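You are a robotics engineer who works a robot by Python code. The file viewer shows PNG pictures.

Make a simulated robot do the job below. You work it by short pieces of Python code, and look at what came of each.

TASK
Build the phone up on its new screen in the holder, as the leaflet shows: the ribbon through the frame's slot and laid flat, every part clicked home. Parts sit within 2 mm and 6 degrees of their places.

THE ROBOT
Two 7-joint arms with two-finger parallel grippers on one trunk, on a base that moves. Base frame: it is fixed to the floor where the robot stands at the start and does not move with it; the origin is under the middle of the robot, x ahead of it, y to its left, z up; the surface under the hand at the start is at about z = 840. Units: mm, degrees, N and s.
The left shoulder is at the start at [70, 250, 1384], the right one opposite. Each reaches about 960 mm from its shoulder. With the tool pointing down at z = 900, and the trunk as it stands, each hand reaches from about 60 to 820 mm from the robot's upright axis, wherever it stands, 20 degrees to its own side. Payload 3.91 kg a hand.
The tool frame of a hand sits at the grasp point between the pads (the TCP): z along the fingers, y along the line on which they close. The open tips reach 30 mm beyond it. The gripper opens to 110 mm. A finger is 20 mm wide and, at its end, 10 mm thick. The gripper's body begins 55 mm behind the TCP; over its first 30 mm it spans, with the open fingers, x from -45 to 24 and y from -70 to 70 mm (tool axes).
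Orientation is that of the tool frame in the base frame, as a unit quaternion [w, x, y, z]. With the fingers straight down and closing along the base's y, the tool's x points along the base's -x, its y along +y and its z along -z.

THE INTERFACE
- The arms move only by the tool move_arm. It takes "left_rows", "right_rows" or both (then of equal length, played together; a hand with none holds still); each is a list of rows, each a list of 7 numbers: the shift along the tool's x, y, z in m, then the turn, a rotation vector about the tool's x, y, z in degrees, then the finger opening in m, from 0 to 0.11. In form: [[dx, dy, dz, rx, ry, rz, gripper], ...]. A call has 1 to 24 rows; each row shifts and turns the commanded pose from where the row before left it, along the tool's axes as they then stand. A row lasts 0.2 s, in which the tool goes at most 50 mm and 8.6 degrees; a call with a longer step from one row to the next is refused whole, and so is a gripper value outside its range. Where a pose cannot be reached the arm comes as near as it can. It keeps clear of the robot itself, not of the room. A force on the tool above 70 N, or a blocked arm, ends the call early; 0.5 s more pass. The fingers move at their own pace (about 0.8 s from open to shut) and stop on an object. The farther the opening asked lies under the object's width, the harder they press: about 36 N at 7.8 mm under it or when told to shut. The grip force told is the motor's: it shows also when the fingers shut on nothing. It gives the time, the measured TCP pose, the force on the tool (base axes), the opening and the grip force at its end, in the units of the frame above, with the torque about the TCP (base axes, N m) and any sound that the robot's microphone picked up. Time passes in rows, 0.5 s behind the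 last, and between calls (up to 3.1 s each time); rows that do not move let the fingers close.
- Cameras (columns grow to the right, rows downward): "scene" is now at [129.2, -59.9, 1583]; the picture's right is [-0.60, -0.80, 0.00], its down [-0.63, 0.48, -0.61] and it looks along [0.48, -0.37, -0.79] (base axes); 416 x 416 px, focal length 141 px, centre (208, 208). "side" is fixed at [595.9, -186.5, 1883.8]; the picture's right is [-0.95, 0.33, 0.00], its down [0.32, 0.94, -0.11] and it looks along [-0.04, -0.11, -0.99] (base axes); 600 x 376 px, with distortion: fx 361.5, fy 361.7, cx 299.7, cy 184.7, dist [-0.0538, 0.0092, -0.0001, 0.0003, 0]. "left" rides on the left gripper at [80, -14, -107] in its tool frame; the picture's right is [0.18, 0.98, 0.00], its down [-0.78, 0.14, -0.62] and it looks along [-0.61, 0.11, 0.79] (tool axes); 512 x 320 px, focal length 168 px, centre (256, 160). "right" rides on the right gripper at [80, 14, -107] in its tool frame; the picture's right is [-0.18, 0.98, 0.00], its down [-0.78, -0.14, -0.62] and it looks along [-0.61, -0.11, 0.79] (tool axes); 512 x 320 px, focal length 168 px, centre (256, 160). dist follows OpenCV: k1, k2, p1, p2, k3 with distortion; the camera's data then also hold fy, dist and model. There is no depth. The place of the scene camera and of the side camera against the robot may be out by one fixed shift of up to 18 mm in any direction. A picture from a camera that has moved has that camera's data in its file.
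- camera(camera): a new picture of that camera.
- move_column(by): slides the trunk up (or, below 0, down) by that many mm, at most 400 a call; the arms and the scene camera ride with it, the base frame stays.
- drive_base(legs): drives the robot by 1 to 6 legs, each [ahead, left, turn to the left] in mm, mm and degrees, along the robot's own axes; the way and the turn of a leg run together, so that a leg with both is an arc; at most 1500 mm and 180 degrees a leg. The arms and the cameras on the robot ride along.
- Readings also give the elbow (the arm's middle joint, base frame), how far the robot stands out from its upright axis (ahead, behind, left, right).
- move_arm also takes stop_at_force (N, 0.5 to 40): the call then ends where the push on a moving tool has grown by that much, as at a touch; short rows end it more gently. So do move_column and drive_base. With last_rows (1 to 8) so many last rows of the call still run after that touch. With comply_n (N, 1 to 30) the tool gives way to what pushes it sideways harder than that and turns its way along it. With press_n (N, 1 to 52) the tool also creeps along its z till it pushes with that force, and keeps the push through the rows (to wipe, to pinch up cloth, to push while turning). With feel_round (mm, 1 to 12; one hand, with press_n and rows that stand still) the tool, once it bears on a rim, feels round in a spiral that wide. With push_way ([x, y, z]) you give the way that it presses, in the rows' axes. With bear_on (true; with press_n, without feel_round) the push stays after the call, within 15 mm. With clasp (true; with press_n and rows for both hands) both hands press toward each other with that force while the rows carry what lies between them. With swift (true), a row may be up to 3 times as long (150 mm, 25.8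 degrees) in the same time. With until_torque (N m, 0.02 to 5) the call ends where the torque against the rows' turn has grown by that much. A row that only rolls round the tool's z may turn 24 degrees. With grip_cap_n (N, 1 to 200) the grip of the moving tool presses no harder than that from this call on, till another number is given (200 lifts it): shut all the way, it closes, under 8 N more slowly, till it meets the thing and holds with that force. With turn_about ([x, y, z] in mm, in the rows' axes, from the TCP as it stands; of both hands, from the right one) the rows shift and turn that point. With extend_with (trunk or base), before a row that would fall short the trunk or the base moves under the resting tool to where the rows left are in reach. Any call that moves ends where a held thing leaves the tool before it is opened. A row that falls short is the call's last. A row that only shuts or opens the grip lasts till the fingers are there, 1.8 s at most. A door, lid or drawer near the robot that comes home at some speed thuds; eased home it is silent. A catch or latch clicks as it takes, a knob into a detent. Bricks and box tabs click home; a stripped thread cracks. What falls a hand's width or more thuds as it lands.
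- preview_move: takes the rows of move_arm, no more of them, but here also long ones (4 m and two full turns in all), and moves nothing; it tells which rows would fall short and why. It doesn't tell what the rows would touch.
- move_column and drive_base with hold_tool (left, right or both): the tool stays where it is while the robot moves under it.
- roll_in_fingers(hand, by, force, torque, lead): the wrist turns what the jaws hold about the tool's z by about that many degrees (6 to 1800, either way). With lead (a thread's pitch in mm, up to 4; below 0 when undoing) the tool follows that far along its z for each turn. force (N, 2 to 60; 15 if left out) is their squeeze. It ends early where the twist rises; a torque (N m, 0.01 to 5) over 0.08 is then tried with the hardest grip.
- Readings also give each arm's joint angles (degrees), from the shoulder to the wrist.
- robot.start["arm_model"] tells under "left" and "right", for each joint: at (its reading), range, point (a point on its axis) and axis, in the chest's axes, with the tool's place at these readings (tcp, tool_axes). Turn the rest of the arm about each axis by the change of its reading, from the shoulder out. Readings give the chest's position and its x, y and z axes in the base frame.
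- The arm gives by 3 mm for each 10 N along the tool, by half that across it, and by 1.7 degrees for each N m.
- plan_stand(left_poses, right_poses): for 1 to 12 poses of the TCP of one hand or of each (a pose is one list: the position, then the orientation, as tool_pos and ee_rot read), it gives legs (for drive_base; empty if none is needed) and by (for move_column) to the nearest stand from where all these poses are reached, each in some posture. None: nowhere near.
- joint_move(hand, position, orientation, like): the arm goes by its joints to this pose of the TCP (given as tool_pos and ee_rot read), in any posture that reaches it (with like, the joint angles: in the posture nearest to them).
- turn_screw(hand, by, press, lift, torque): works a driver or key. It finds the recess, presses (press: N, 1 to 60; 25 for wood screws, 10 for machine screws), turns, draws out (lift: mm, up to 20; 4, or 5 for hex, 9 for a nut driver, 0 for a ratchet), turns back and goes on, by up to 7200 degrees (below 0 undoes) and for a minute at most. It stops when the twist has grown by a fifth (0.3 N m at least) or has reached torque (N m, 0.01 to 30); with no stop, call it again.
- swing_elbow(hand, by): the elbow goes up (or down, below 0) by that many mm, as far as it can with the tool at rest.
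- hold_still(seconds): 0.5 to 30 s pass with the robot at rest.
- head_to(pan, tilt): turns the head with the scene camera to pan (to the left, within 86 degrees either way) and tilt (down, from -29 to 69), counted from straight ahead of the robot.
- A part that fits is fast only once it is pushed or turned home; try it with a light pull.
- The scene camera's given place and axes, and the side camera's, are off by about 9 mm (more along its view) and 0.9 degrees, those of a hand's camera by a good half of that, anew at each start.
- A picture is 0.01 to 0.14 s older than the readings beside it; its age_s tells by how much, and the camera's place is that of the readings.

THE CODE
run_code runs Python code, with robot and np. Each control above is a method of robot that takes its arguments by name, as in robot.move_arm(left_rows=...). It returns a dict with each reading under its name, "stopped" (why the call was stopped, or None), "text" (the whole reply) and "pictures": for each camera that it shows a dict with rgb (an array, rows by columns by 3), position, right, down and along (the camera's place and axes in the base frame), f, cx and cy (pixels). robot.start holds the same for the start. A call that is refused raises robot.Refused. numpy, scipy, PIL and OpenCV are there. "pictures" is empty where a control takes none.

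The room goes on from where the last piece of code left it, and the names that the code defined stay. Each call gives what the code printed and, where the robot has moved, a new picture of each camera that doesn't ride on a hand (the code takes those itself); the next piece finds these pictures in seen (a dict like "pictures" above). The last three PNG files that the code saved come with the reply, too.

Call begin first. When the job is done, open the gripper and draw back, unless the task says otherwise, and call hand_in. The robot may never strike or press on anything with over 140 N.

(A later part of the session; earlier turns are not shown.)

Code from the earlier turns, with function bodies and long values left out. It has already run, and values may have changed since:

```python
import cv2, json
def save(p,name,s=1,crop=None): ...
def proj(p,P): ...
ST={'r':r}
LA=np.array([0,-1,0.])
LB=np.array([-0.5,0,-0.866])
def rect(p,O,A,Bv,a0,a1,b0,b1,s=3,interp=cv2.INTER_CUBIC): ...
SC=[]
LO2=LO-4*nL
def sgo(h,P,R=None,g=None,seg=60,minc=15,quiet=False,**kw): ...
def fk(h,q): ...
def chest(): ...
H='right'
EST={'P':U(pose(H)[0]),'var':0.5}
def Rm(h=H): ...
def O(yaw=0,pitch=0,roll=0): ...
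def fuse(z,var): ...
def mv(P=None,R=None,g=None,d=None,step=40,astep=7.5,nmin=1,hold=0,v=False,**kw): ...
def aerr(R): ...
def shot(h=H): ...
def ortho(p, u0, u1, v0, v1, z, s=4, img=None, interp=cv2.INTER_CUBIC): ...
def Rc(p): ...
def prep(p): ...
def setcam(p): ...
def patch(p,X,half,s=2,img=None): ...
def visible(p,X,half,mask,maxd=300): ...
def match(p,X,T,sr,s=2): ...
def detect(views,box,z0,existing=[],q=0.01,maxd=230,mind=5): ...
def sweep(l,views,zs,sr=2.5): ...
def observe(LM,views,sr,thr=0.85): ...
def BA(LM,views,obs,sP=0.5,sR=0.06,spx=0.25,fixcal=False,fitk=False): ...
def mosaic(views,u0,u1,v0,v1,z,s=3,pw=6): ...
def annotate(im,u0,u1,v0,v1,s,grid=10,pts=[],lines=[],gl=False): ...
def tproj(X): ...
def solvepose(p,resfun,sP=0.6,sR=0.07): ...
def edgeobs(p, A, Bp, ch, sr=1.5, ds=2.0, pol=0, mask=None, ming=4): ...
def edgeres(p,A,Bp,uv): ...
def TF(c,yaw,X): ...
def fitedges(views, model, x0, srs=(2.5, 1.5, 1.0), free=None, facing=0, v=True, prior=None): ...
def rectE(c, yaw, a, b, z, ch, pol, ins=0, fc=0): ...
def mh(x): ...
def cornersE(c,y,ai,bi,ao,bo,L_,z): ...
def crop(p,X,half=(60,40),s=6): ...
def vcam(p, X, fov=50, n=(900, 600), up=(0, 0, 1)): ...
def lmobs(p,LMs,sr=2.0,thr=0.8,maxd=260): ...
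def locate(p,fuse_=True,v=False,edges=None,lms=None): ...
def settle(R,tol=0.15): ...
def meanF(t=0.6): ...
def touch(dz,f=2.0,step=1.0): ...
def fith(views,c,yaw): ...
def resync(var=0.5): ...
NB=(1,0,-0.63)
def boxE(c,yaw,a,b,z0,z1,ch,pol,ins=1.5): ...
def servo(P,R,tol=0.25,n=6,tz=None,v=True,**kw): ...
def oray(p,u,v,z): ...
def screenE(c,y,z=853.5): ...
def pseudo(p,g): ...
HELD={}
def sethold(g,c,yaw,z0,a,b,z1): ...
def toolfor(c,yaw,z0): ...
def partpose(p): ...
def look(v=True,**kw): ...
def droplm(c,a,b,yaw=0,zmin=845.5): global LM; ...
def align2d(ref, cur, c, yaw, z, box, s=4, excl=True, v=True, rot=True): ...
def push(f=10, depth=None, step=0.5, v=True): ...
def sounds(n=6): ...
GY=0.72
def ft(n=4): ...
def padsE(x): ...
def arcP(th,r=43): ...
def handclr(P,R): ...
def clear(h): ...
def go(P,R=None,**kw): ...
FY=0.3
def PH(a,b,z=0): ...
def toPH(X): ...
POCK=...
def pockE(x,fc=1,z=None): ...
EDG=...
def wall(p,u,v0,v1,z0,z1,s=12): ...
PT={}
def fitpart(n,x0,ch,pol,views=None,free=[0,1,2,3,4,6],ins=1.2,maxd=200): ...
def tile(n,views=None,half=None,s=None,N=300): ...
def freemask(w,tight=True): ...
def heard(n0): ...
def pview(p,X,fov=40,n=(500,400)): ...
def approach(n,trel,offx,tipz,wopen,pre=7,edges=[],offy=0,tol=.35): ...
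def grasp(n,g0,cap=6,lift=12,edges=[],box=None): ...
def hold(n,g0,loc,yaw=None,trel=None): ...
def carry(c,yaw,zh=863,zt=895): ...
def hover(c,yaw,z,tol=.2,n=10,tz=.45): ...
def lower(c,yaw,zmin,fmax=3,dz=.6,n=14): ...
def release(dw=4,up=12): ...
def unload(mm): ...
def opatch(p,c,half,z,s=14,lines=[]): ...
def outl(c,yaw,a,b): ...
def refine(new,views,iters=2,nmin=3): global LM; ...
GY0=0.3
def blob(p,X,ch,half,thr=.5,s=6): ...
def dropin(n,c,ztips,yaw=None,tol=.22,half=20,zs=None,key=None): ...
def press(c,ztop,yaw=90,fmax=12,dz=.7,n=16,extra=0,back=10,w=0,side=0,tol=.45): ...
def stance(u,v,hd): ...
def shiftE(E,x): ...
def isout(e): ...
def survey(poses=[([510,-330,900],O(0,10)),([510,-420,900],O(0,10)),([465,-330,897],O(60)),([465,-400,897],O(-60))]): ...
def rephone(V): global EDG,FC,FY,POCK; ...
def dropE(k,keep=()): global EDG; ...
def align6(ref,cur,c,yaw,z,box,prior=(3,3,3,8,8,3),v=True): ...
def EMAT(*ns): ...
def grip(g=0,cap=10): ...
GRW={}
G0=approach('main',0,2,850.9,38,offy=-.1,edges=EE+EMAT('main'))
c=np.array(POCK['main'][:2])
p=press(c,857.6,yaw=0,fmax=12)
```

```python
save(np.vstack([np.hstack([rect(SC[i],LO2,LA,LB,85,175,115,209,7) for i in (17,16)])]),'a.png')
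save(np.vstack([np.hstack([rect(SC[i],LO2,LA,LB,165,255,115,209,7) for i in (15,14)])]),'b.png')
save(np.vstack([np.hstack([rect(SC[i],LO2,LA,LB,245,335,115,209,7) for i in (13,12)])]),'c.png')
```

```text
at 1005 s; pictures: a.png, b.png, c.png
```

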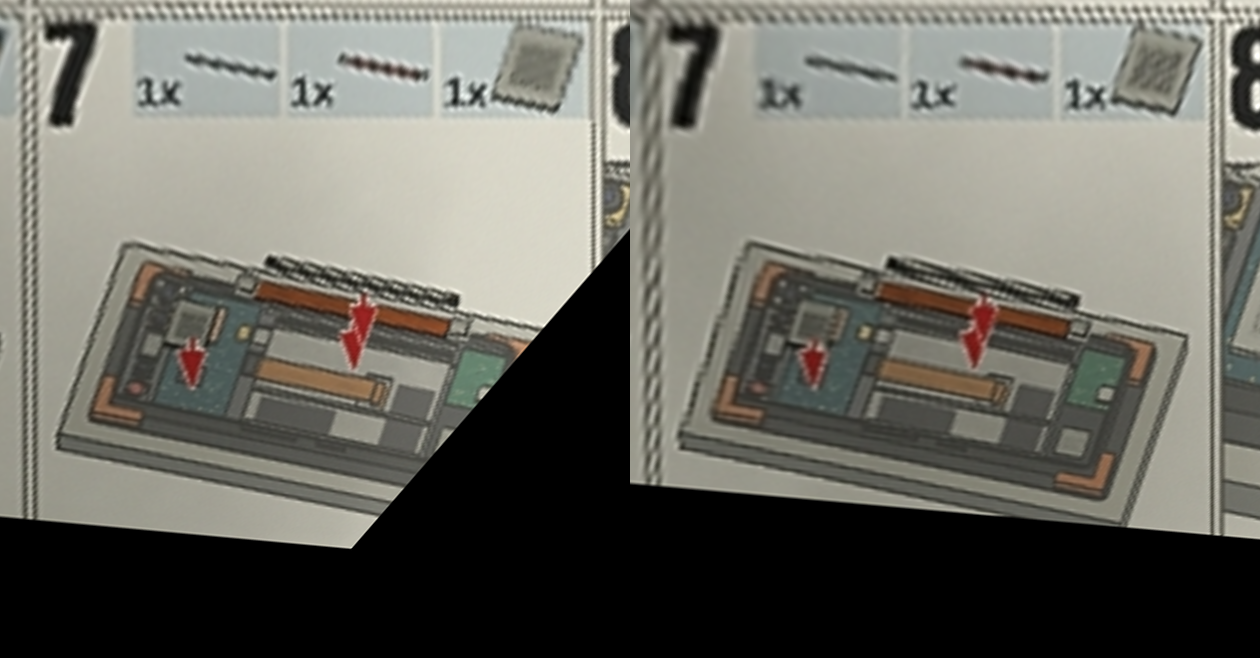

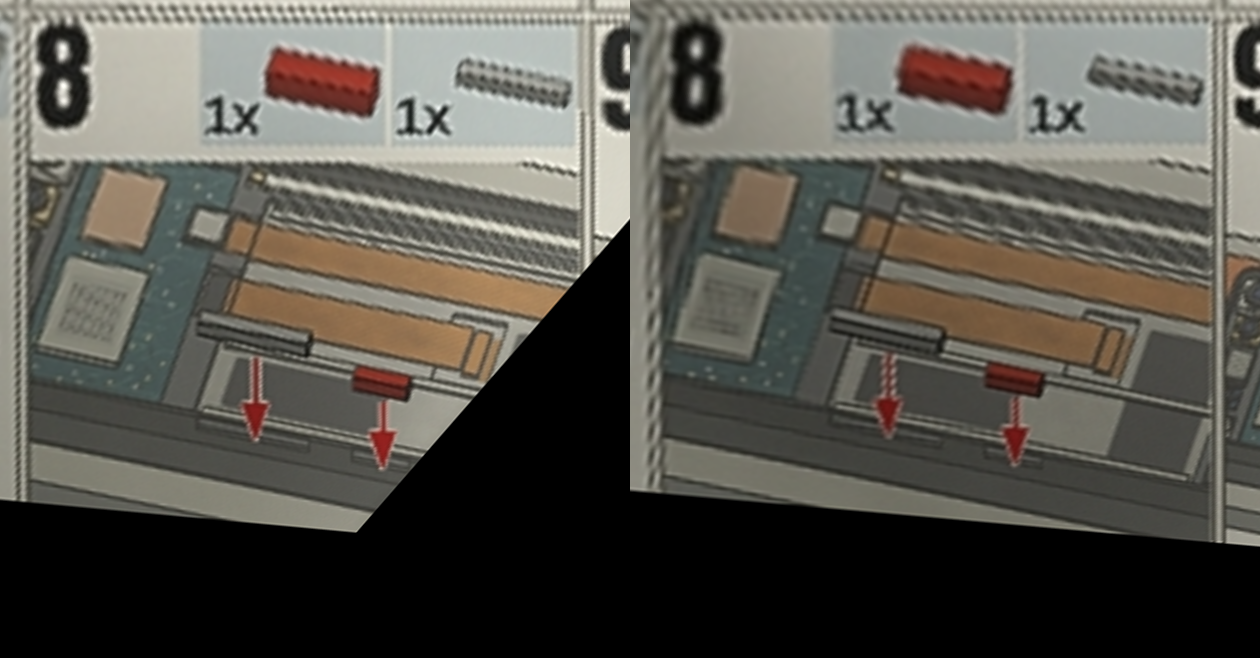

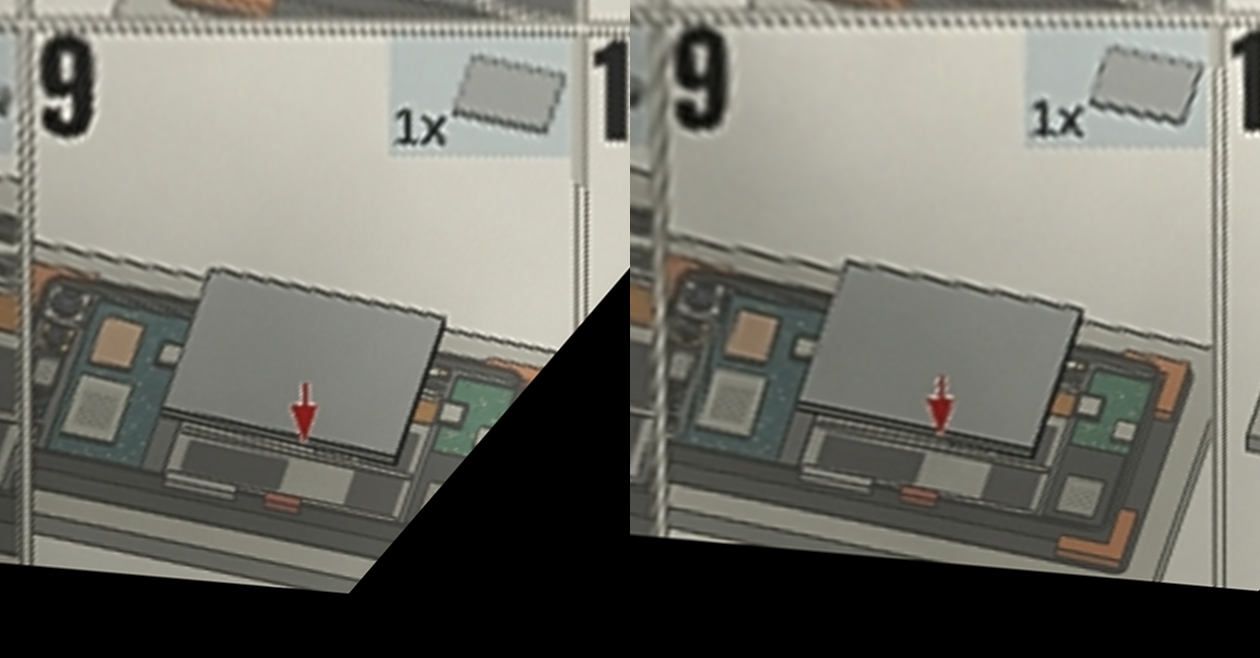

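```python
mv(d=[0,0,15],step=5)
V=survey()
rephone(V)
im=mosaic(V,420,510,-455,-278,855.7,7)
save(np.array(annotate(im,420,510,-455,-278,7,10)),'a.png')
print(len(EDG),POCK)
```

```text
fit [ 0.44  0.23  0.18 -0.08] med px 0.116 n [60, 20, 60, 20, 18, 21, 18, 21, 18, 23, 24, 23]
phone [ 465.58 -366.36] 0.22998892554921344
32 {'silver': (np.float64(492.50122700785886), np.float64(-293.7334879250736), np.float64(13.744027372109729), np.float64(13.789480350279286)), 'gold': (np.float64(478.3505309057143), np.float64(-293.83497658923307), np.float64(10.757018342036176), np.float64(10.804994558796439)), 'ear': (np.float64(463.32024903139666), np.float64(-293.8991522425956), np.float64(15.808572986952237), np.float64(9.890273632849812)), 'blue': (np.float64(449.283077153073), np.float64(-293.9096570254952), np.float64(8.876006710020535), np.float64(8.879910966255874)), 'motor': (np.float64(437.2158454982485), np.float64(-293.93245466324936), np.float64(11.017665285565977), np.float64(10.861014066857875)), 'main': (np.float64(465.32884690428114), np.float64(-318.3580565300373), np.float64(69.2766943302775), np.float64(32.72044253809462)), 'sub': (np.float64(482.8843755526727), np.float64(-435.461183818578), np.float64(33.82183584538426), np.float64(20.89736137653153)), 'spk': (np.float64(447.6961890640347), np.float64(-435.5570845388966), np.float64(32.95444569522062), np.float64(20.968543886039292)), 'bat': (np.float64(462.5189428261577), np.float64(-382.4894004192794), np.float64(62.87294264527116), np.float64(80.65473255564467)), 'coax': (np.float64(497.9524462350746), np.float64(-379.8534139766661), np.float64(4.171796190831619), np.float64(86.55362857062129))}
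at 1015 s; pictures: scene, side, a.png
```

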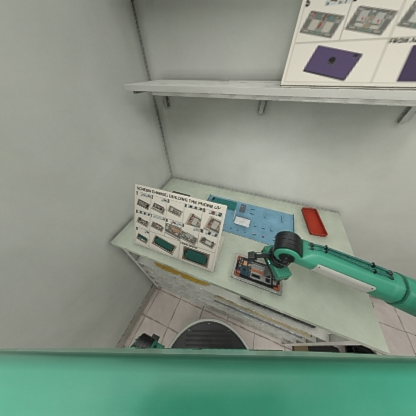

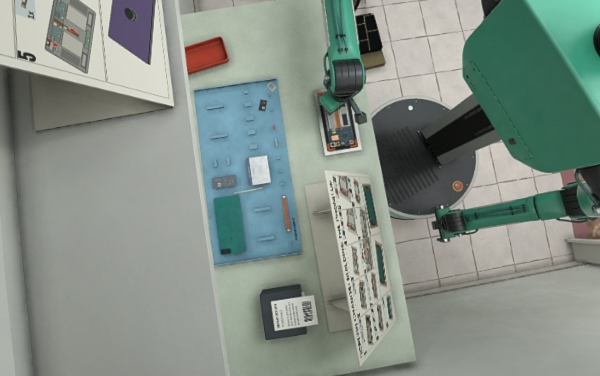

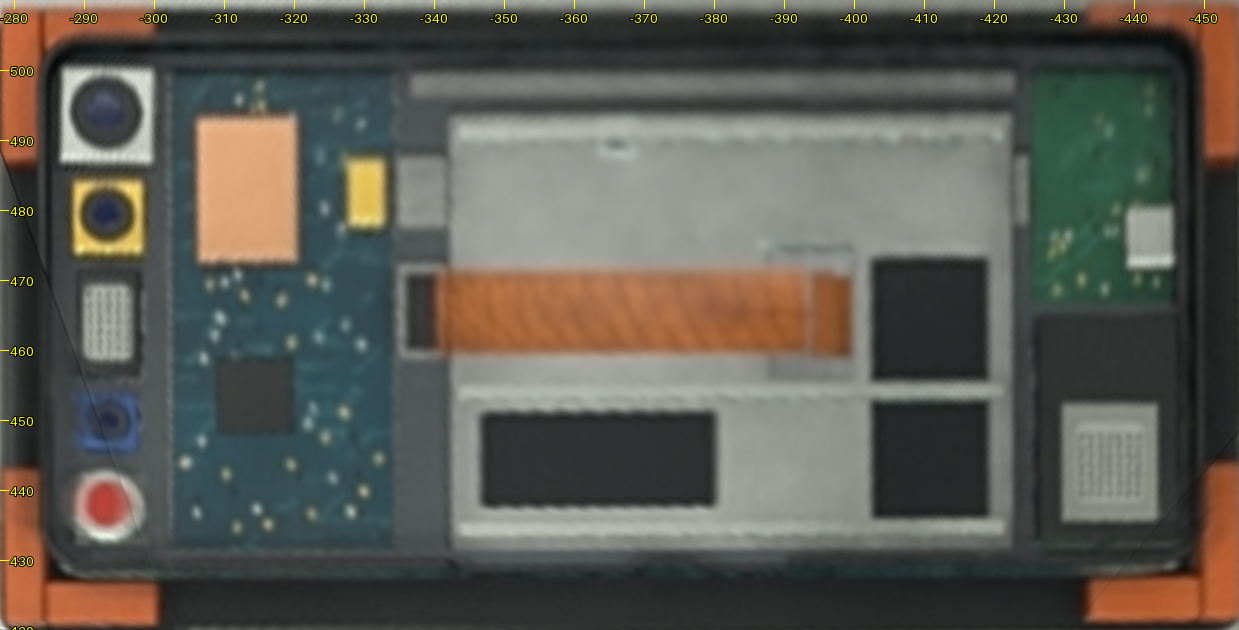

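```python
def gridim(im,a0,b0,s,step=5):
    from PIL import Image,ImageDraw
    I=Image.fromarray(im);d=ImageDraw.Draw(I)
    for a in np.arange(np.ceil(a0/step)*step,a0+im.shape[1]/s,step):
        x=(a-a0)*s;d.line([x,0,x,8],fill=(255,255,0));d.text((x+2,8),'%g'%a,fill=(255,255,0))
    for b in np.arange(np.ceil(b0/step)*step,b0+im.shape[0]/s,step):
        y=(b-b0)*s;d.line([0,y,8,y],fill=(255,255,0));d.text((10,y-5),'%g'%b,fill=(255,255,0))
    return np.array(I)
save(gridim(rect(SC[15],LO2,LA,LB,168,228,136,182,20),168,136,20),'a.png')
save(gridim(rect(SC[12],LO2,LA,LB,248,328,150,198,15),248,150,15),'b.png')
save(np.vstack([gridim(rect(SC[i],LO2,LA,LB,328,412,145,198,11),328,145,11) for i in (11,27)]),'c.png')
```

```text
at 1015 s; pictures: a.png, b.png, c.png
```

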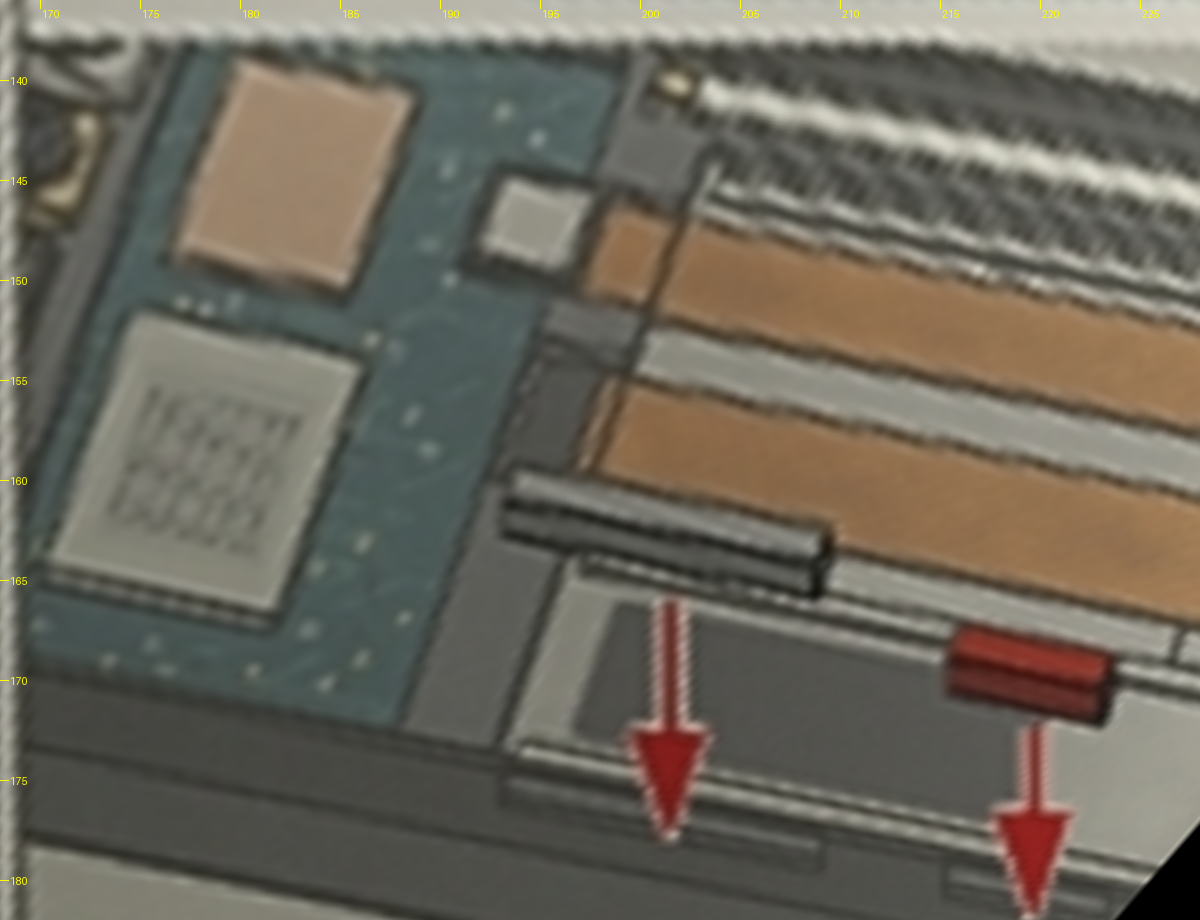

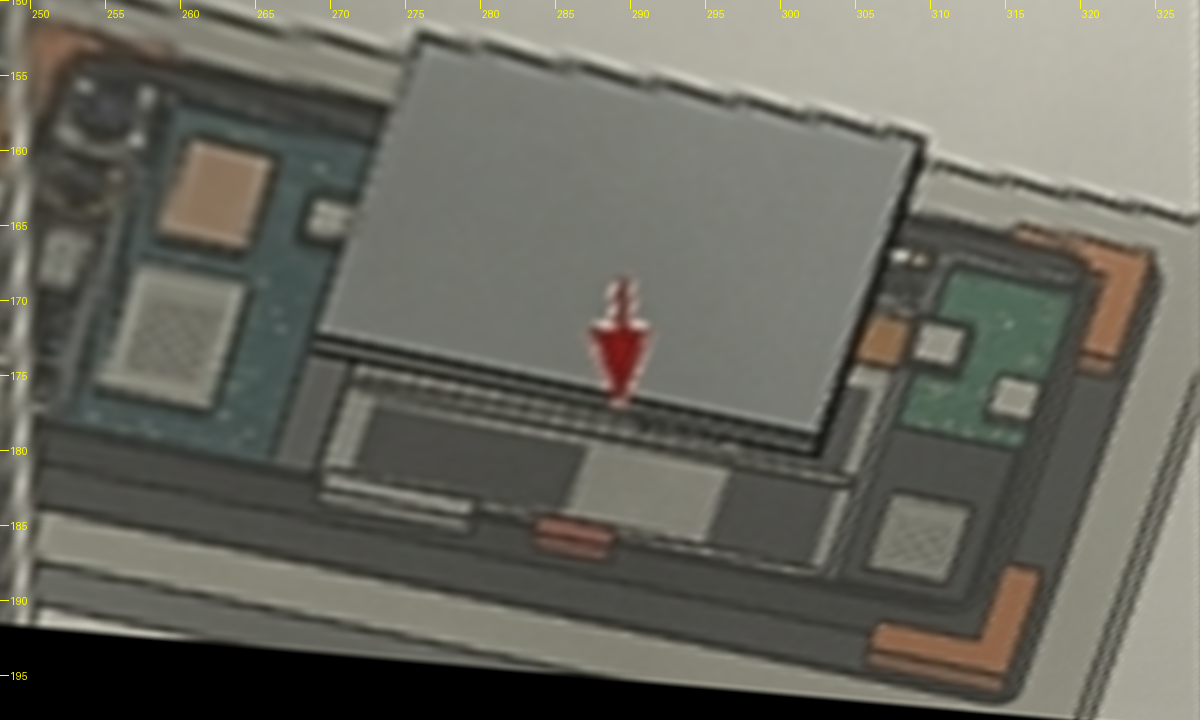

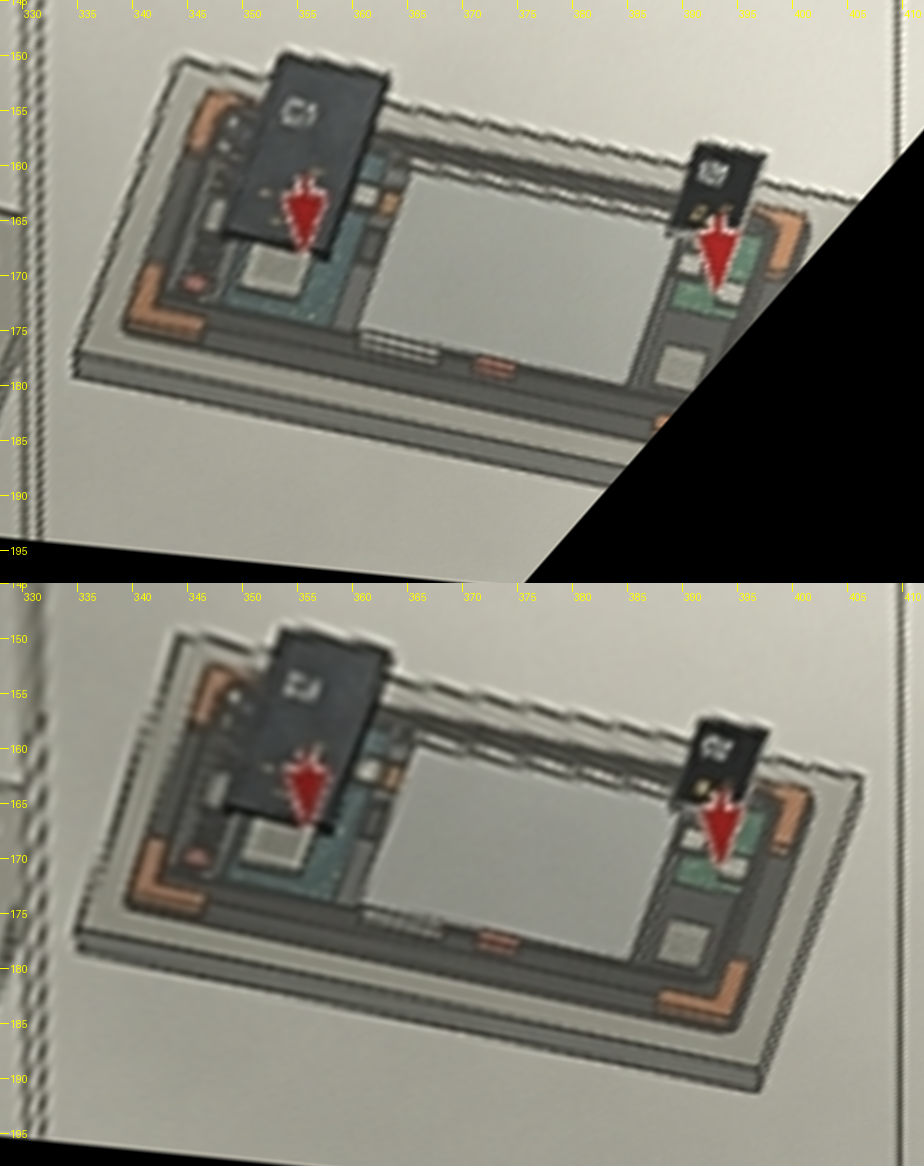

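```python
L8=np.array([(500,110),(538,138),(450,165),(430,245),(450,278),(182,302),(207,310),(235,298),(372,340),(395,348),(412,413),(428,450),(362,542),(318,568),(403,618),(362,660),(310,628),(326,683),(252,672),(153,643),(167,670),(108,660),(40,625)],float)
Mz=np.array([(338,115),(361,124),(321,157),(325,208),(341,230),(210,284),(224,282),(237,276),(312,280),(326,285),(346,325),(362,344),(344,412),(326,437),(379,458),(363,491),(333,478),(351,511),(312,514),(257,508),(268,524),(237,527),(197,512)],float)
m2=lambda q:np.stack([510-np.array(q,float)[...,1]/7,-278-np.array(q,float)[...,0]/7],-1)
Hh,_=cv2.findHomography(L8,m2(Mz),0)
tr=lambda Hh,q,h=0,k=8:cv2.perspectiveTransform((np.array(q,float)+[0,k*h]).reshape(-1,1,2),Hh).reshape(-1,2)
print('res',np.round(np.linalg.norm(tr(Hh,L8)-m2(Mz),axis=1),2))
for n,q,h in [('copper',[(238,57),(417,97),(350,288),(172,250)],1.5),('can',[(135,310),(366,360),(277,615),(45,567)],1.7),('conn',[(500,173),(592,190),(562,270),(475,250)],2.2),('connbody',[(460,275)],0),('flex',[(612,200),(582,292),(1190,322),(1190,425)],.6),('coax',[(655,80),(700,88),(1190,188)],1.5)]:
    t=tr(Hh,q,h);print(n,np.round(t,1).tolist(),t.mean(0),toPH(t.mean(0)))
# panel 9
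L9=np.array([(948,268),(1075,293),(1025,445),(898,425),(897,493),(972,505),(946,582),(866,568)],float)
M9=np.array([(1031,72),(1174,72),(1174,302),(1031,302),(1062,403),(1158,403),(1158,520),(1062,520)],float)
A9,_=cv2.findHomography(L9[:4],m2(M9[:4]),0)
for n,q,h in [('conn',[(925,322),(965,328),(953,364),(912,357)],2.2),('usb',[(1000,378),(1040,385),(1028,418),(990,412)],2)]:
    t=tr(A9,q,h,3.5);print(n,np.round(t,1).tolist(),t.mean(0),toPH(t.mean(0)))
print(PT['flex'],PT['coax'],PT['can'])
```

```text
res [0.33 0.23 0.13 0.43 0.08 0.11 0.46 0.38 0.2  0.29 0.31 0.18 0.28 0.04 0.1  0.29 0.11 0.02 0.09 0.12 0.04 0.18 0.07]
copper [[492.1, -306.2], [492.2, -320.1], [473.1, -320.1], [473.0, -306.4]] [ 482.6 -313.2] [17.24 53.1 ]
can [[466.5, -305.3], [466.6, -323.1], [441.1, -323.2], [441.0, -305.3]] [ 453.82 -314.23] [-11.55  52.18]
conn [[486.4, -328.2], [486.7, -335.3], [478.6, -335.1], [478.7, -328.3]] [ 482.6  -331.73] [17.17 34.57]
connbody [[477.7, -327.4]] [ 477.69 -327.41] [12.28 38.9 ]
flex [[487.4, -336.7], [478.2, -336.8], [488.2, -382.8], [478.4, -385.5]] [ 483.06 -360.45] [17.51  5.84]
coax [[498.8, -336.9], [499.0, -340.4], [500.2, -379.4]] [ 499.35 -352.24] [33.83 13.99]
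conn [[486.8, -424.8], [487.0, -431.0], [479.4, -431.0], [479.4, -424.5]] [ 483.15 -427.82] [ 17.33 -61.53]
usb [[478.3, -438.8], [478.3, -445.3], [471.1, -445.2], [471.1, -438.9]] [ 474.71 -442.04] [  8.83 -75.72]
{'x': array([ 656.19, -119.25,   -0.52,   10.07,  102.79,  851.43,  852.08]), 'ch': (1, 0, -0.63), 'pol': 1} {'x': array([ 754.74, -201.45,    1.73,   85.05,    2.86,  845.5 ,  847.83]), 'ch': (1, 0, -0.63), 'pol': 1} {'x': array([ 642.3 , -498.43,  -55.08,   23.88,   17.52,  844.4 ,  846.02]), 'ch': (1, 0, -0.63), 'pol': 1}
at 1015 s; pictures: none, as the robot has not moved
```

```python
print(GRW,GY,GY0,EST['P'],clear(H),ST['r']['right_joint angles'])
```

```text
{} 0.72 0.3 [ 464.38 -400.87  896.9 ] {'fore': np.float64(174.15568223594593), 'upper': np.float64(440.53740637230555), 'hand': np.float64(87.80239193316199), 'wall': np.float64(1057.552395426787), 'table': np.float64(166.20000000000005)} [30.0, 55.7, -57.8, 132.7, 53.7, -94.6, 146.4]
at 1015 s; pictures: none, as the robot has not moved
```

```python
go([470,-390,925],O(0),g=14)
go([700,-330,925],O(0),seg=70)
CV=[]
for P,o in [([765,-235,900],O(0)),([770,-201,893],O(0)),([810,-203,895],O(0,10)),([735,-201,895],O(0,10)),([760,-215,895],O(40))]:
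    go(P,o,seg=50,hold=1);CV.append(look());print(clear(H))
im=mosaic(CV,700,810,-235,-170,847,8)
save(np.array(annotate(im,700,810,-235,-170,8,10)),'a.png')
save(np.vstack([np.hstack([CV[i]['rgb'] for i in (0,1)]),np.hstack([CV[i]['rgb'] for i in (2,4)])]),'b.png')
```

```text
loc [ 764.74 -234.69  899.58] d [-0.51  0.08 -0.07 -0.07  0.04  0.01] sd [0.06 0.07 0.11] lm 42 edges 0 med 0.41
{'fore': np.float64(157.28284549497062), 'upper': np.float64(292.2332548210984), 'hand': np.float64(108.41390289315707), 'wall': np.float64(828.6583755866121), 'table': np.float64(190.4000000000001)}
loc [ 769.99 -202.37  893.  ] d [ 0.31 -1.1  -0.21 -0.03  0.   -0.02] sd [0.06 0.07 0.1 ] lm 39 edges 0 med 0.45
{'fore': np.float64(141.78774914502253), 'upper': np.float64(261.7884014651624), 'hand': np.float64(93.87349778394217), 'wall': np.float64(796.5483695472391), 'table': np.float64(194.0999999999999)}
loc [ 810.66 -201.39  894.71] d [ 0.36  0.36 -0.17 -0.01  0.   -0.03] sd [0.06 0.09 0.12] lm 25 edges 0 med 0.42
{'fore': np.float64(144.6065468661908), 'upper': np.float64(253.2527065433925), 'hand': np.float64(114.2322254622691), 'wall': np.float64(788.1246078857121), 'table': np.float64(204.29999999999995)}
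loc [ 734.95 -201.02  895.27] d [-0.15  0.25  0.12  0.03  0.04 -0.05] sd [0.06 0.06 0.09] lm 45 edges 0 med 0.42
{'fore': np.float64(97.00304002533429), 'upper': np.float64(290.1254876537506), 'hand': np.float64(56.802384920212795), 'wall': np.float64(826.4117132202824), 'table': np.float64(183.70000000000005)}
loc [ 760.89 -215.1   894.68] d [ 0.33  0.17  0.13  0.01  0.   -0.07] sd [0.06 0.06 0.13] lm 59 edges 0 med 0.29
{'fore': np.float64(145.40462268321082), 'upper': np.float64(281.7109581670818), 'hand': np.float64(125.35292735189927), 'wall': np.float64(817.4217960345894), 'table': np.float64(204.0999999999999)}
at 1030 s; pictures: scene, side, a.png, b.png
```

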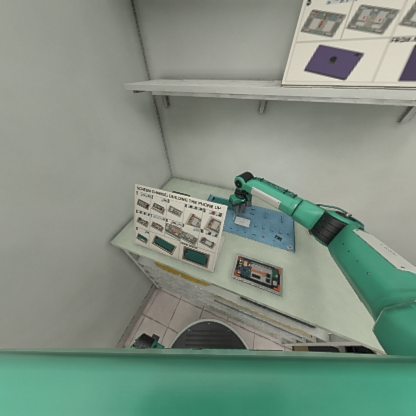

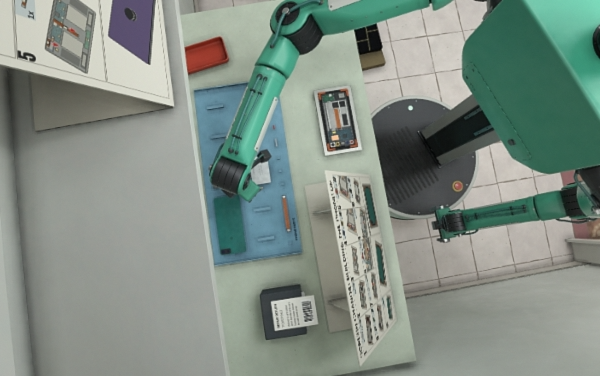

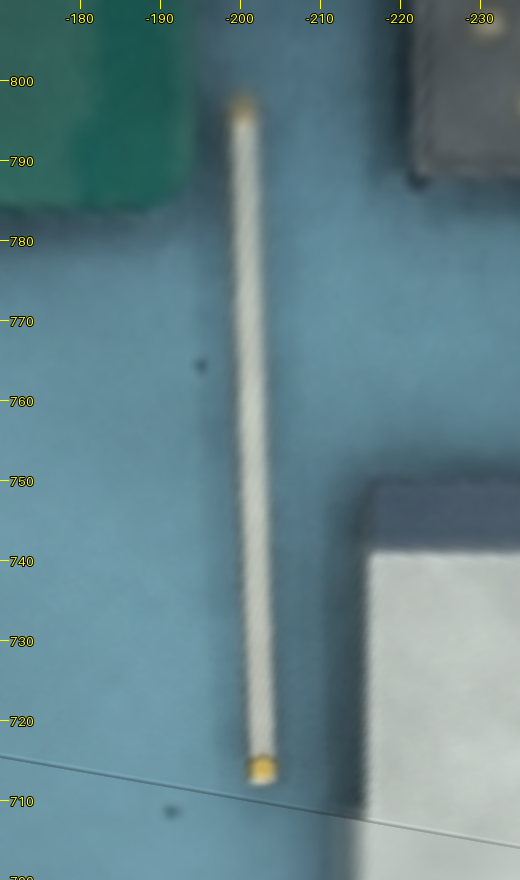

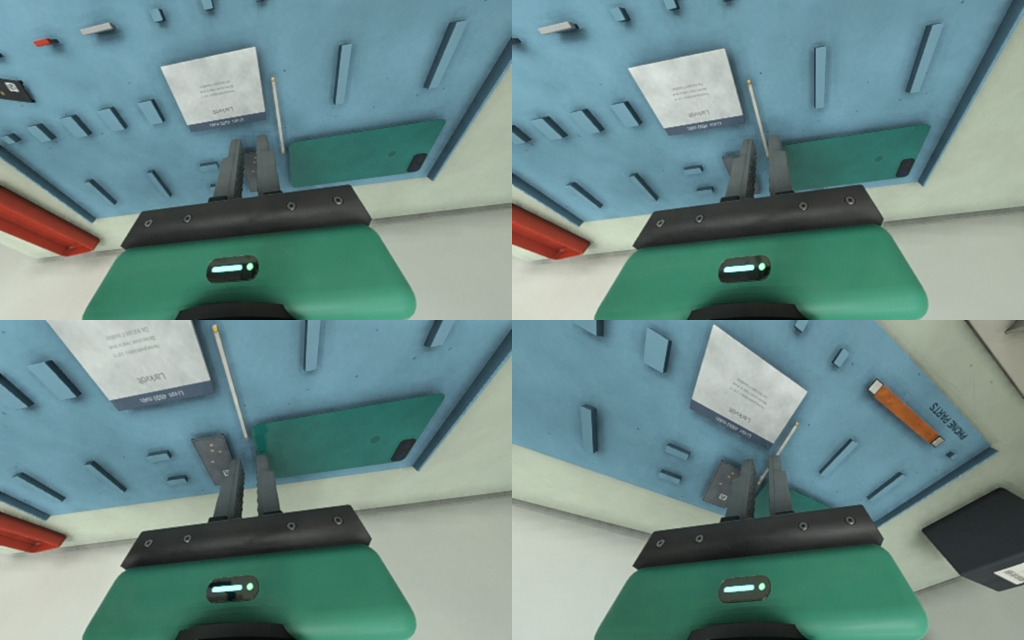

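```python
ims=[]
for X in ([714,-202.7,846],[796,-200.3,846]):
    ims.append(np.hstack([vcam(p,np.array(X),16,(250,250),up=(0,0,1))[0] for p in CV]))
save(np.vstack(ims),'a.png')
x=PT['coax']['x'].copy();x[5]=844.4
print(x)
x=fitpart('coax',x,NB,1,views=CV,free=[0,1,2,3,4,6],ins=3)
def cyl(x):
    c=x[:2];return [e for e in rectE(c,x[2],x[3],x[4],x[5],NB,1,4)[1::2]]
print(fitedges(CV,cyl,[x[0],x[1],x[2],x[3],3,846],free=[1,2,4,5]))
```

```text
[ 754.74 -201.45    1.73   85.05    2.86  844.4   847.83]
coax 5 fit [ 754.75 -201.62    1.62   85.05    2.56  844.4   848.85] med px 0.056 n [0, 55, 0, 90, 0, 80, 0, 55]
fit [ 754.75 -201.59    1.6    85.05    3.25  847.28] med px 0.032 n [130, 144]
[ 754.75 -201.59    1.6    85.05    3.25  847.28]
at 1030 s; pictures: a.png
```

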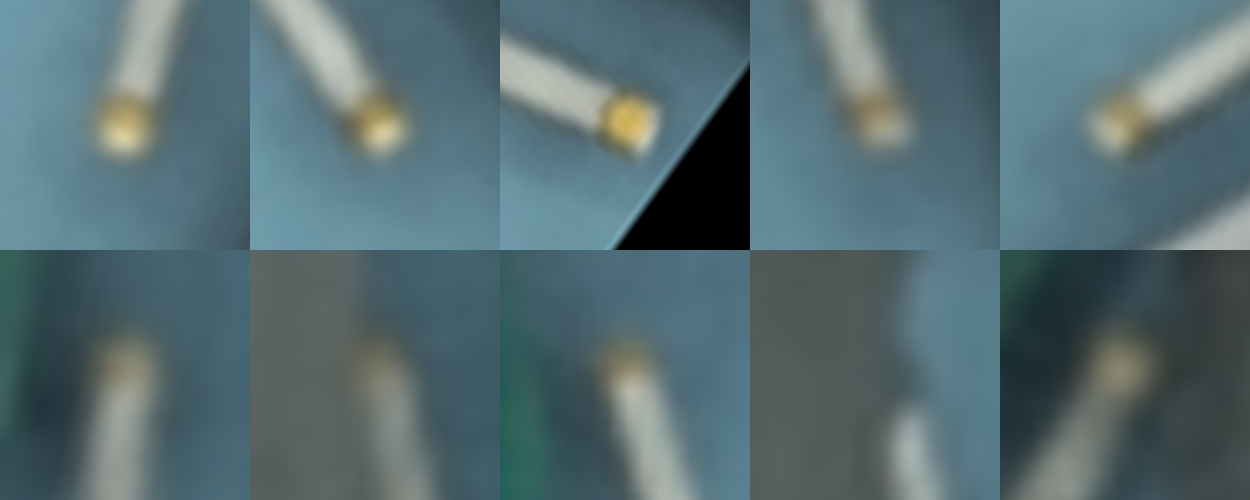

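```python
for P,o in [([790,-178,895],O(75)),([728,-185,895],O(85))]:
    go(P,o,seg=50,hold=1);CV.append(look());print(clear(H))
def goldc(p,X,r=3.2):
    s=10;im=ortho(p,X[0]-r,X[0]+r,X[1]-r,X[1]+r,X[2],s).astype(float);g=im[...,0]-im[...,2];g=np.maximum(g-0.55*g.max(),0);
    if im[...,0].max()==0 or (im[...,0]-im[...,2]).max()<25: return None
    i,j=np.indices(g.shape);return np.array([X[0]+r-((i*g).sum()/g.sum()+.5)/s,X[1]+r-((j*g).sum()/g.sum()+.5)/s,X[2]])
def trirays(vs,X,fn=goldc):
    A=np.zeros((3,3));b=np.zeros(3);k=0
    for p in vs:
        u=proj(p,np.array([X]))[0]
        if not(3<u[0]<509 and 3<u[1]<317) or freemask(p['w'])[int(u[1]),int(u[0])]==0: continue
        Y=fn(p,np.array(X,float))
        if Y is None: continue
        d=Y-p['position'];w=1e4/(d@d);d/=np.linalg.norm(d);M=w*(np.eye(3)-np.outer(d,d));A+=M;b+=M@Y;k+=1;print('  ',Y,np.round(d,2))
    return np.linalg.solve(A,b)
e1=trirays(CV,[714,-202.7,847.3]);e2=trirays(CV,[796.3,-200.4,847.3]);print(e1,e2,(e1+e2)/2,np.linalg.norm(e1-e2))
ims=[]
for X in (e1,e2):
    ims.append(np.hstack([opatch(p,X,8,847.3,20) for p in (CV[2],CV[-2],CV[-1])]))
save(np.vstack(ims),'a.png')
```

```text
loc [ 789.52 -177.37  895.19] d [-0.71  0.55 -0.25 -0.07 -0.02 -0.09] sd [0.07 0.07 0.16] lm 40 edges 0 med 0.4
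{'fore': np.float64(137.47211857179857), 'upper': np.float64(228.89023372330723), 'hand': np.float64(143.5617157830353), 'wall': np.float64(762.5833692443748), 'table': np.float64(226.79999999999995)}
loc [ 728.25 -185.41  894.32] d [ 0.03 -0.24 -0.18  0.01  0.02 -0.04] sd [0.07 0.06 0.15] lm 37 edges 0 med 0.34
{'fore': np.float64(111.08777911200661), 'upper': np.float64(272.47950842133713), 'hand': np.float64(78.00802810647679), 'wall': np.float64(807.2794465656132), 'table': np.float64(215.5999999999999)}
   [ 713.89 -202.8   847.3 ] [ 0.22  0.06 -0.97]
   [ 713.86 -202.72  847.3 ] [ 0.2  -0.13 -0.97]
   [ 713.9  -202.78  847.3 ] [ 0.07 -0.15 -0.99]
   [ 714.26 -202.77  847.3 ] [ 0.51 -0.13 -0.85]
   [ 714.   -202.93  847.3 ] [ 0.2   0.32 -0.93]
   [ 713.91 -202.8   847.3 ] [-0.19  0.32 -0.93]
   [ 713.9  -202.81  847.3 ] [ 0.08  0.4  -0.91]
   [ 795.47 -200.24  847.3 ] [ 0.54 -0.11 -0.83]
   [ 795.   -200.41  847.3 ] [ 0.27  0.32 -0.91]
   [ 795.79 -200.18  847.3 ] [ 0.48  0.36 -0.8 ]
[ 713.94 -202.8   847.37] [ 795.21 -200.35  847.62] [ 754.57 -201.58  847.5 ] 81.31585087342134
at 1035 s; pictures: scene, side, a.png
```

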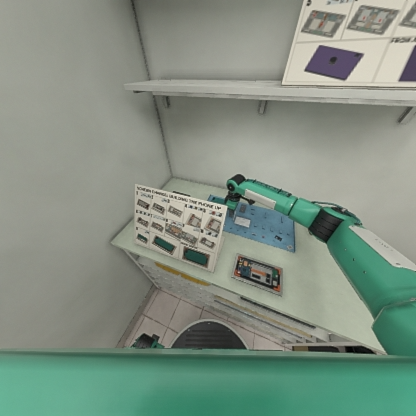

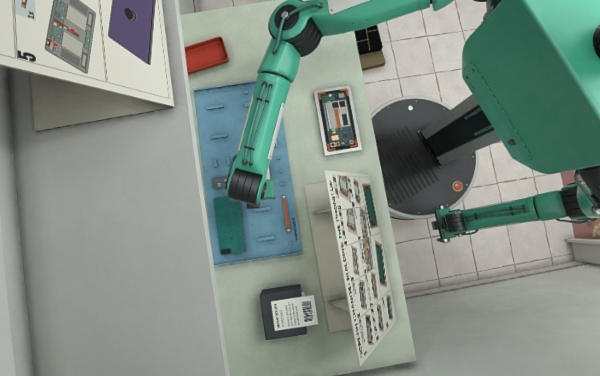

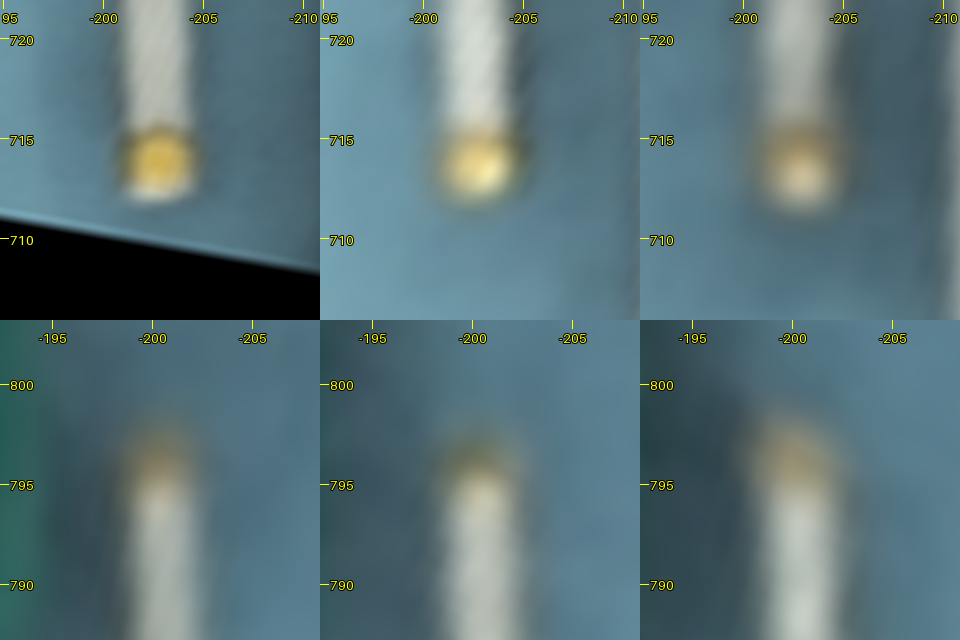

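```python
PT['coax']['x']=np.array([754.8,-201.59,1.62,85.2,3.0,844.4,847.4])
droplm([754.8,-201.6],85,3,1.6)
go([761,-201,897],O(1.6),g=9,seg=60)
G0=approach('coax',0,6,845.4,9,pre=11,offy=-.42,tol=.3)
print(G0['Pt'],ft(3))
X=np.array([754.8,-201.59,847.4])
save(np.hstack([pview(G0,X,40),pview(G0,X,110)]),'a.png')
```

```text
servo n 3 err [0.16 0.04 0.18] ang [0.11 0.01 0.05] sd [0.05 0.08 0.11]
[ 760.97 -201.68  875.58] (array([ 0.13, -0.25,  0.33]), array([ 0.01, -0.04,  0.  ]))
at 1047 s; pictures: scene, side, a.png
```

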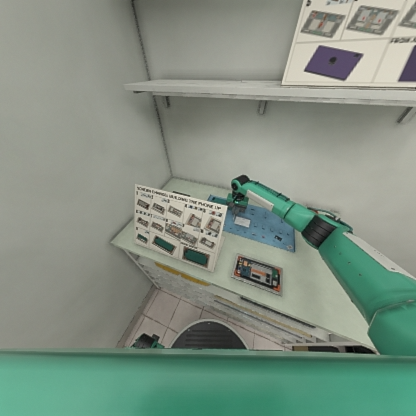

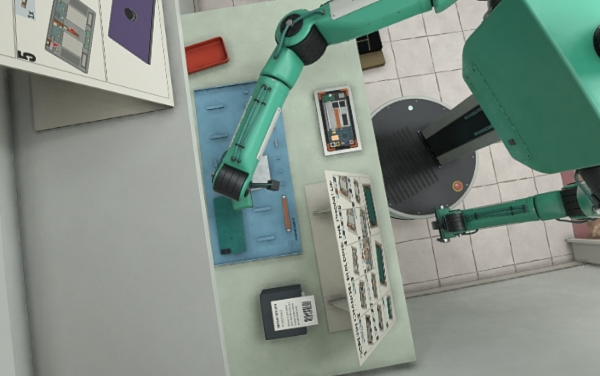

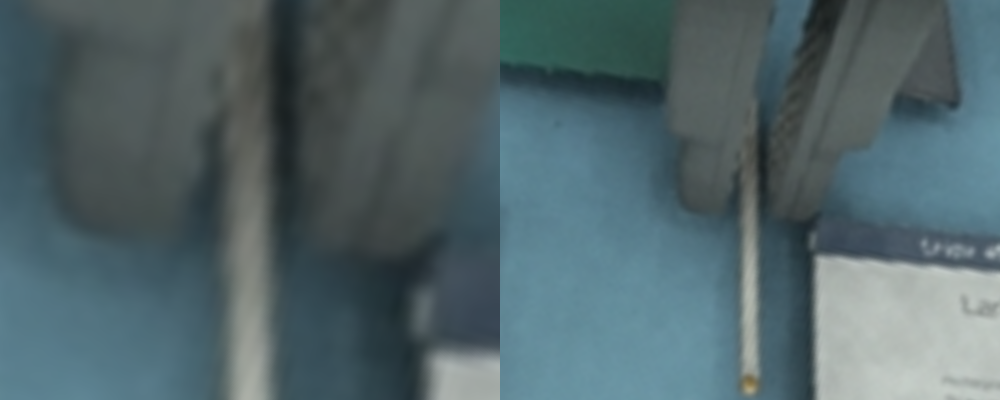

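```python
mv(d=[0,0,-.35],hold=2);G0=look();print(ft(3))
GRW['w']=3.0
g1,p,loc,loc0=grasp('coax',G0,cap=8,lift=14,box=(-45,-8,-1.6,1.6))
```

```text
loc [ 761.   -201.68  875.64] d [-0.1  -0.26  0.26  0.01 -0.02 -0.06] sd [0.05 0.07 0.11] lm 31 edges 0 med 0.42
(array([-0.25, -0.26,  0.  ]), array([0., 0., 0.]))
ramp 2.9 6.5
P [ 761.08 -201.58  875.57] F [-0.18 -0.13  0.1 ] w 2.9 gf 6.9
P [ 761.15 -201.44  889.1 ] F [0.63 0.42 0.6 ] w 2.9 gf 6.1
drift at grip [ 0.06  0.22 -0.69]
align shift [0.13 0.16 0.16] rms 9.1 n 525
in hand by picture [ 6.11  0.32 31.23] by grip pose [ 6.18  0.   30.57] yaw 1.7767602055878504
at 1055 s; pictures: scene, side, a.png
```

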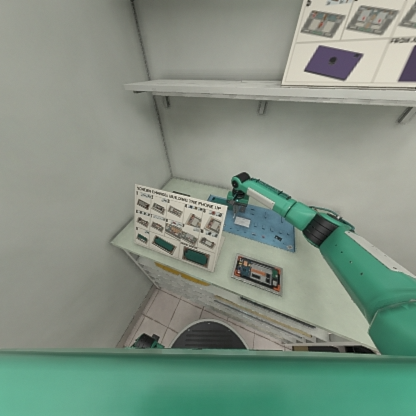

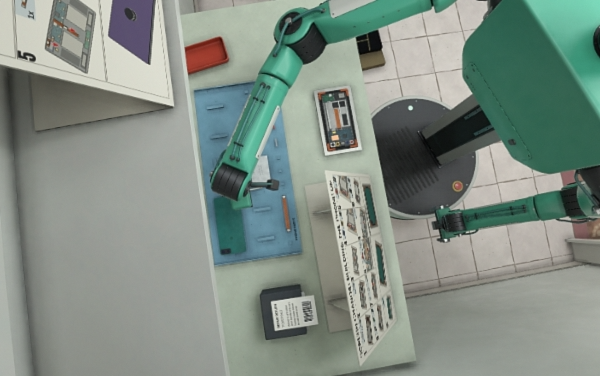

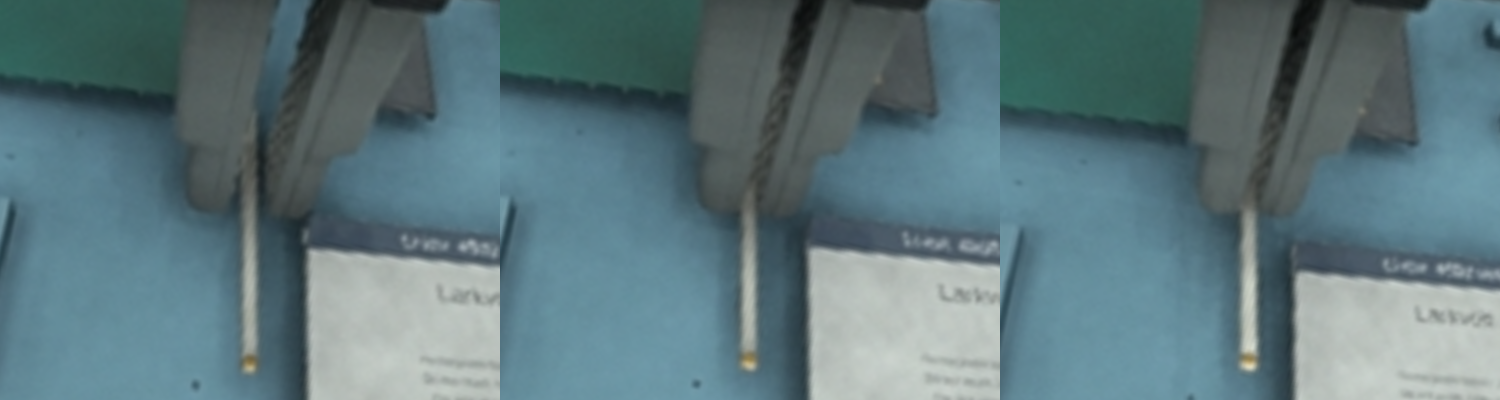

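```python
hold('coax',G0,np.array([6.12,0.3,31.1]),yaw=1.75); c=np.array(POCK['coax'][:2])
p=carry(c,FY+90,zh=865)
print(partpose(p),c)
cc_,rv=partpose(p)
bx=(485,510,-430,-330)
ln=outl(cc_[:2],rv[2],85.2,3)
a=np.array(annotate(ortho(p,*bx,cc_[2]+3,12),*bx,12,5,lines=ln))
b=np.array(annotate(ortho(p,*bx,854.85,12),*bx,12,5,lines=outl(c,FY,4.17,86.55)))
save(np.vstack([a,b]),'b.png');save(p['rgb'],'c.png')
```

```text
servo n 0 err [ 0.38 -0.19  0.02] ang [ 0.22  0.01 -0.12] sd [0.06 0.06 0.1 ]
(array([ 498.36, -379.94,  865.  ]), array([-0.05, -0.19, 90.2 ])) [ 497.95 -379.85]
at 1065 s; pictures: scene, side, b.png, c.png
```

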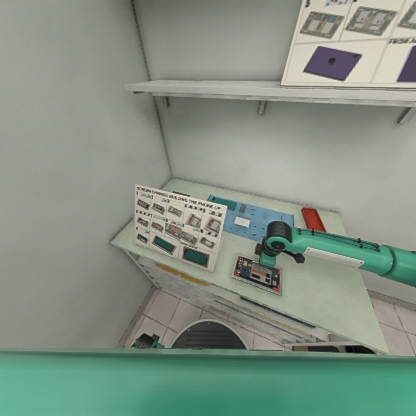

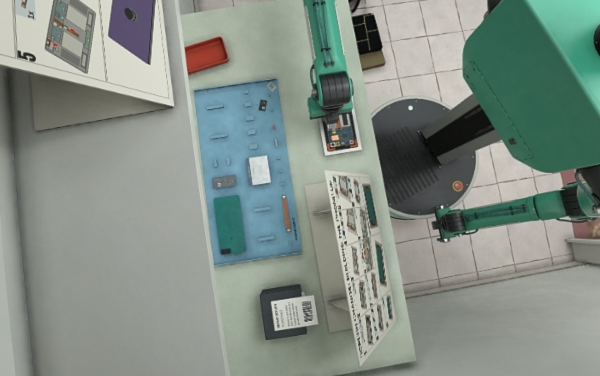

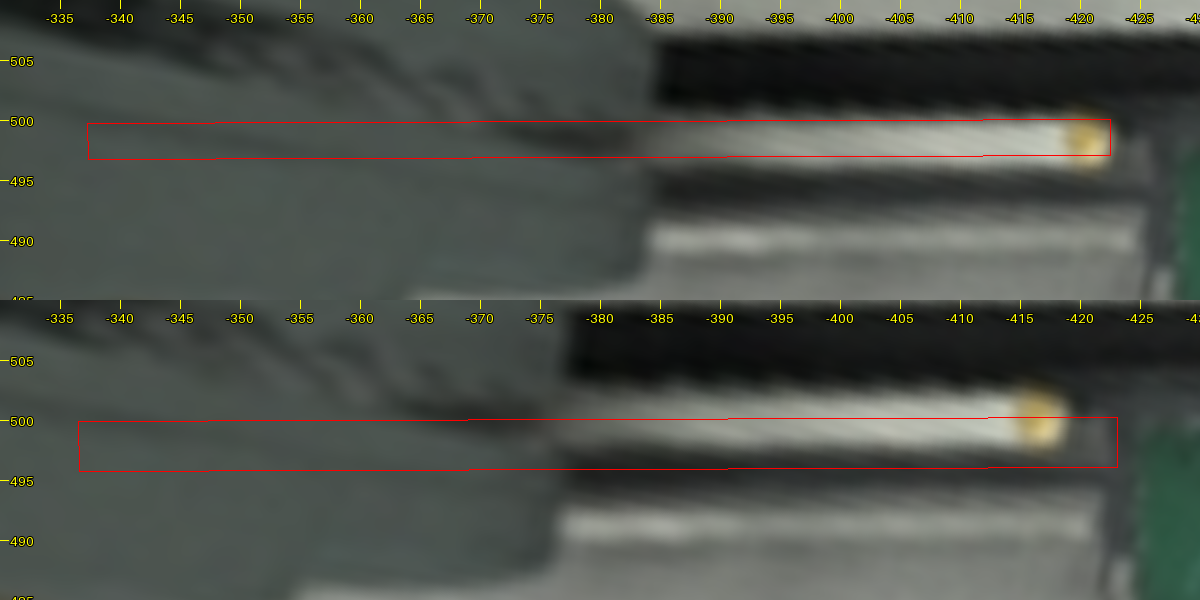

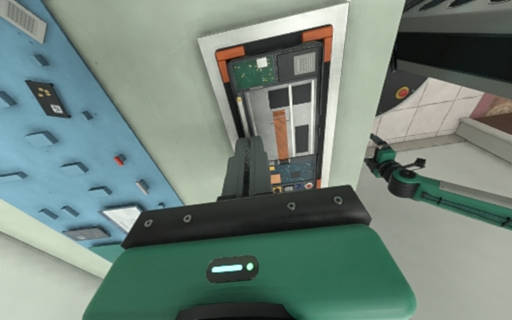

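```python
bx=(488,508,-430,-330)
ims=[np.array(annotate(ortho(q,*bx,854.85,12),*bx,12,5,lines=outl(c,FY,4.17,86.55))) for q in V]
save(np.vstack(ims),'b.png');print([q['position'] for q in V])
```

```text
[array([ 405.35, -309.71,  994.99]), array([ 401.22, -399.24,  994.66]), array([ 402.31, -396.02, 1008.71]), array([ 437.62, -313.84, 1009.33])]
at 1065 s; pictures: b.png
```

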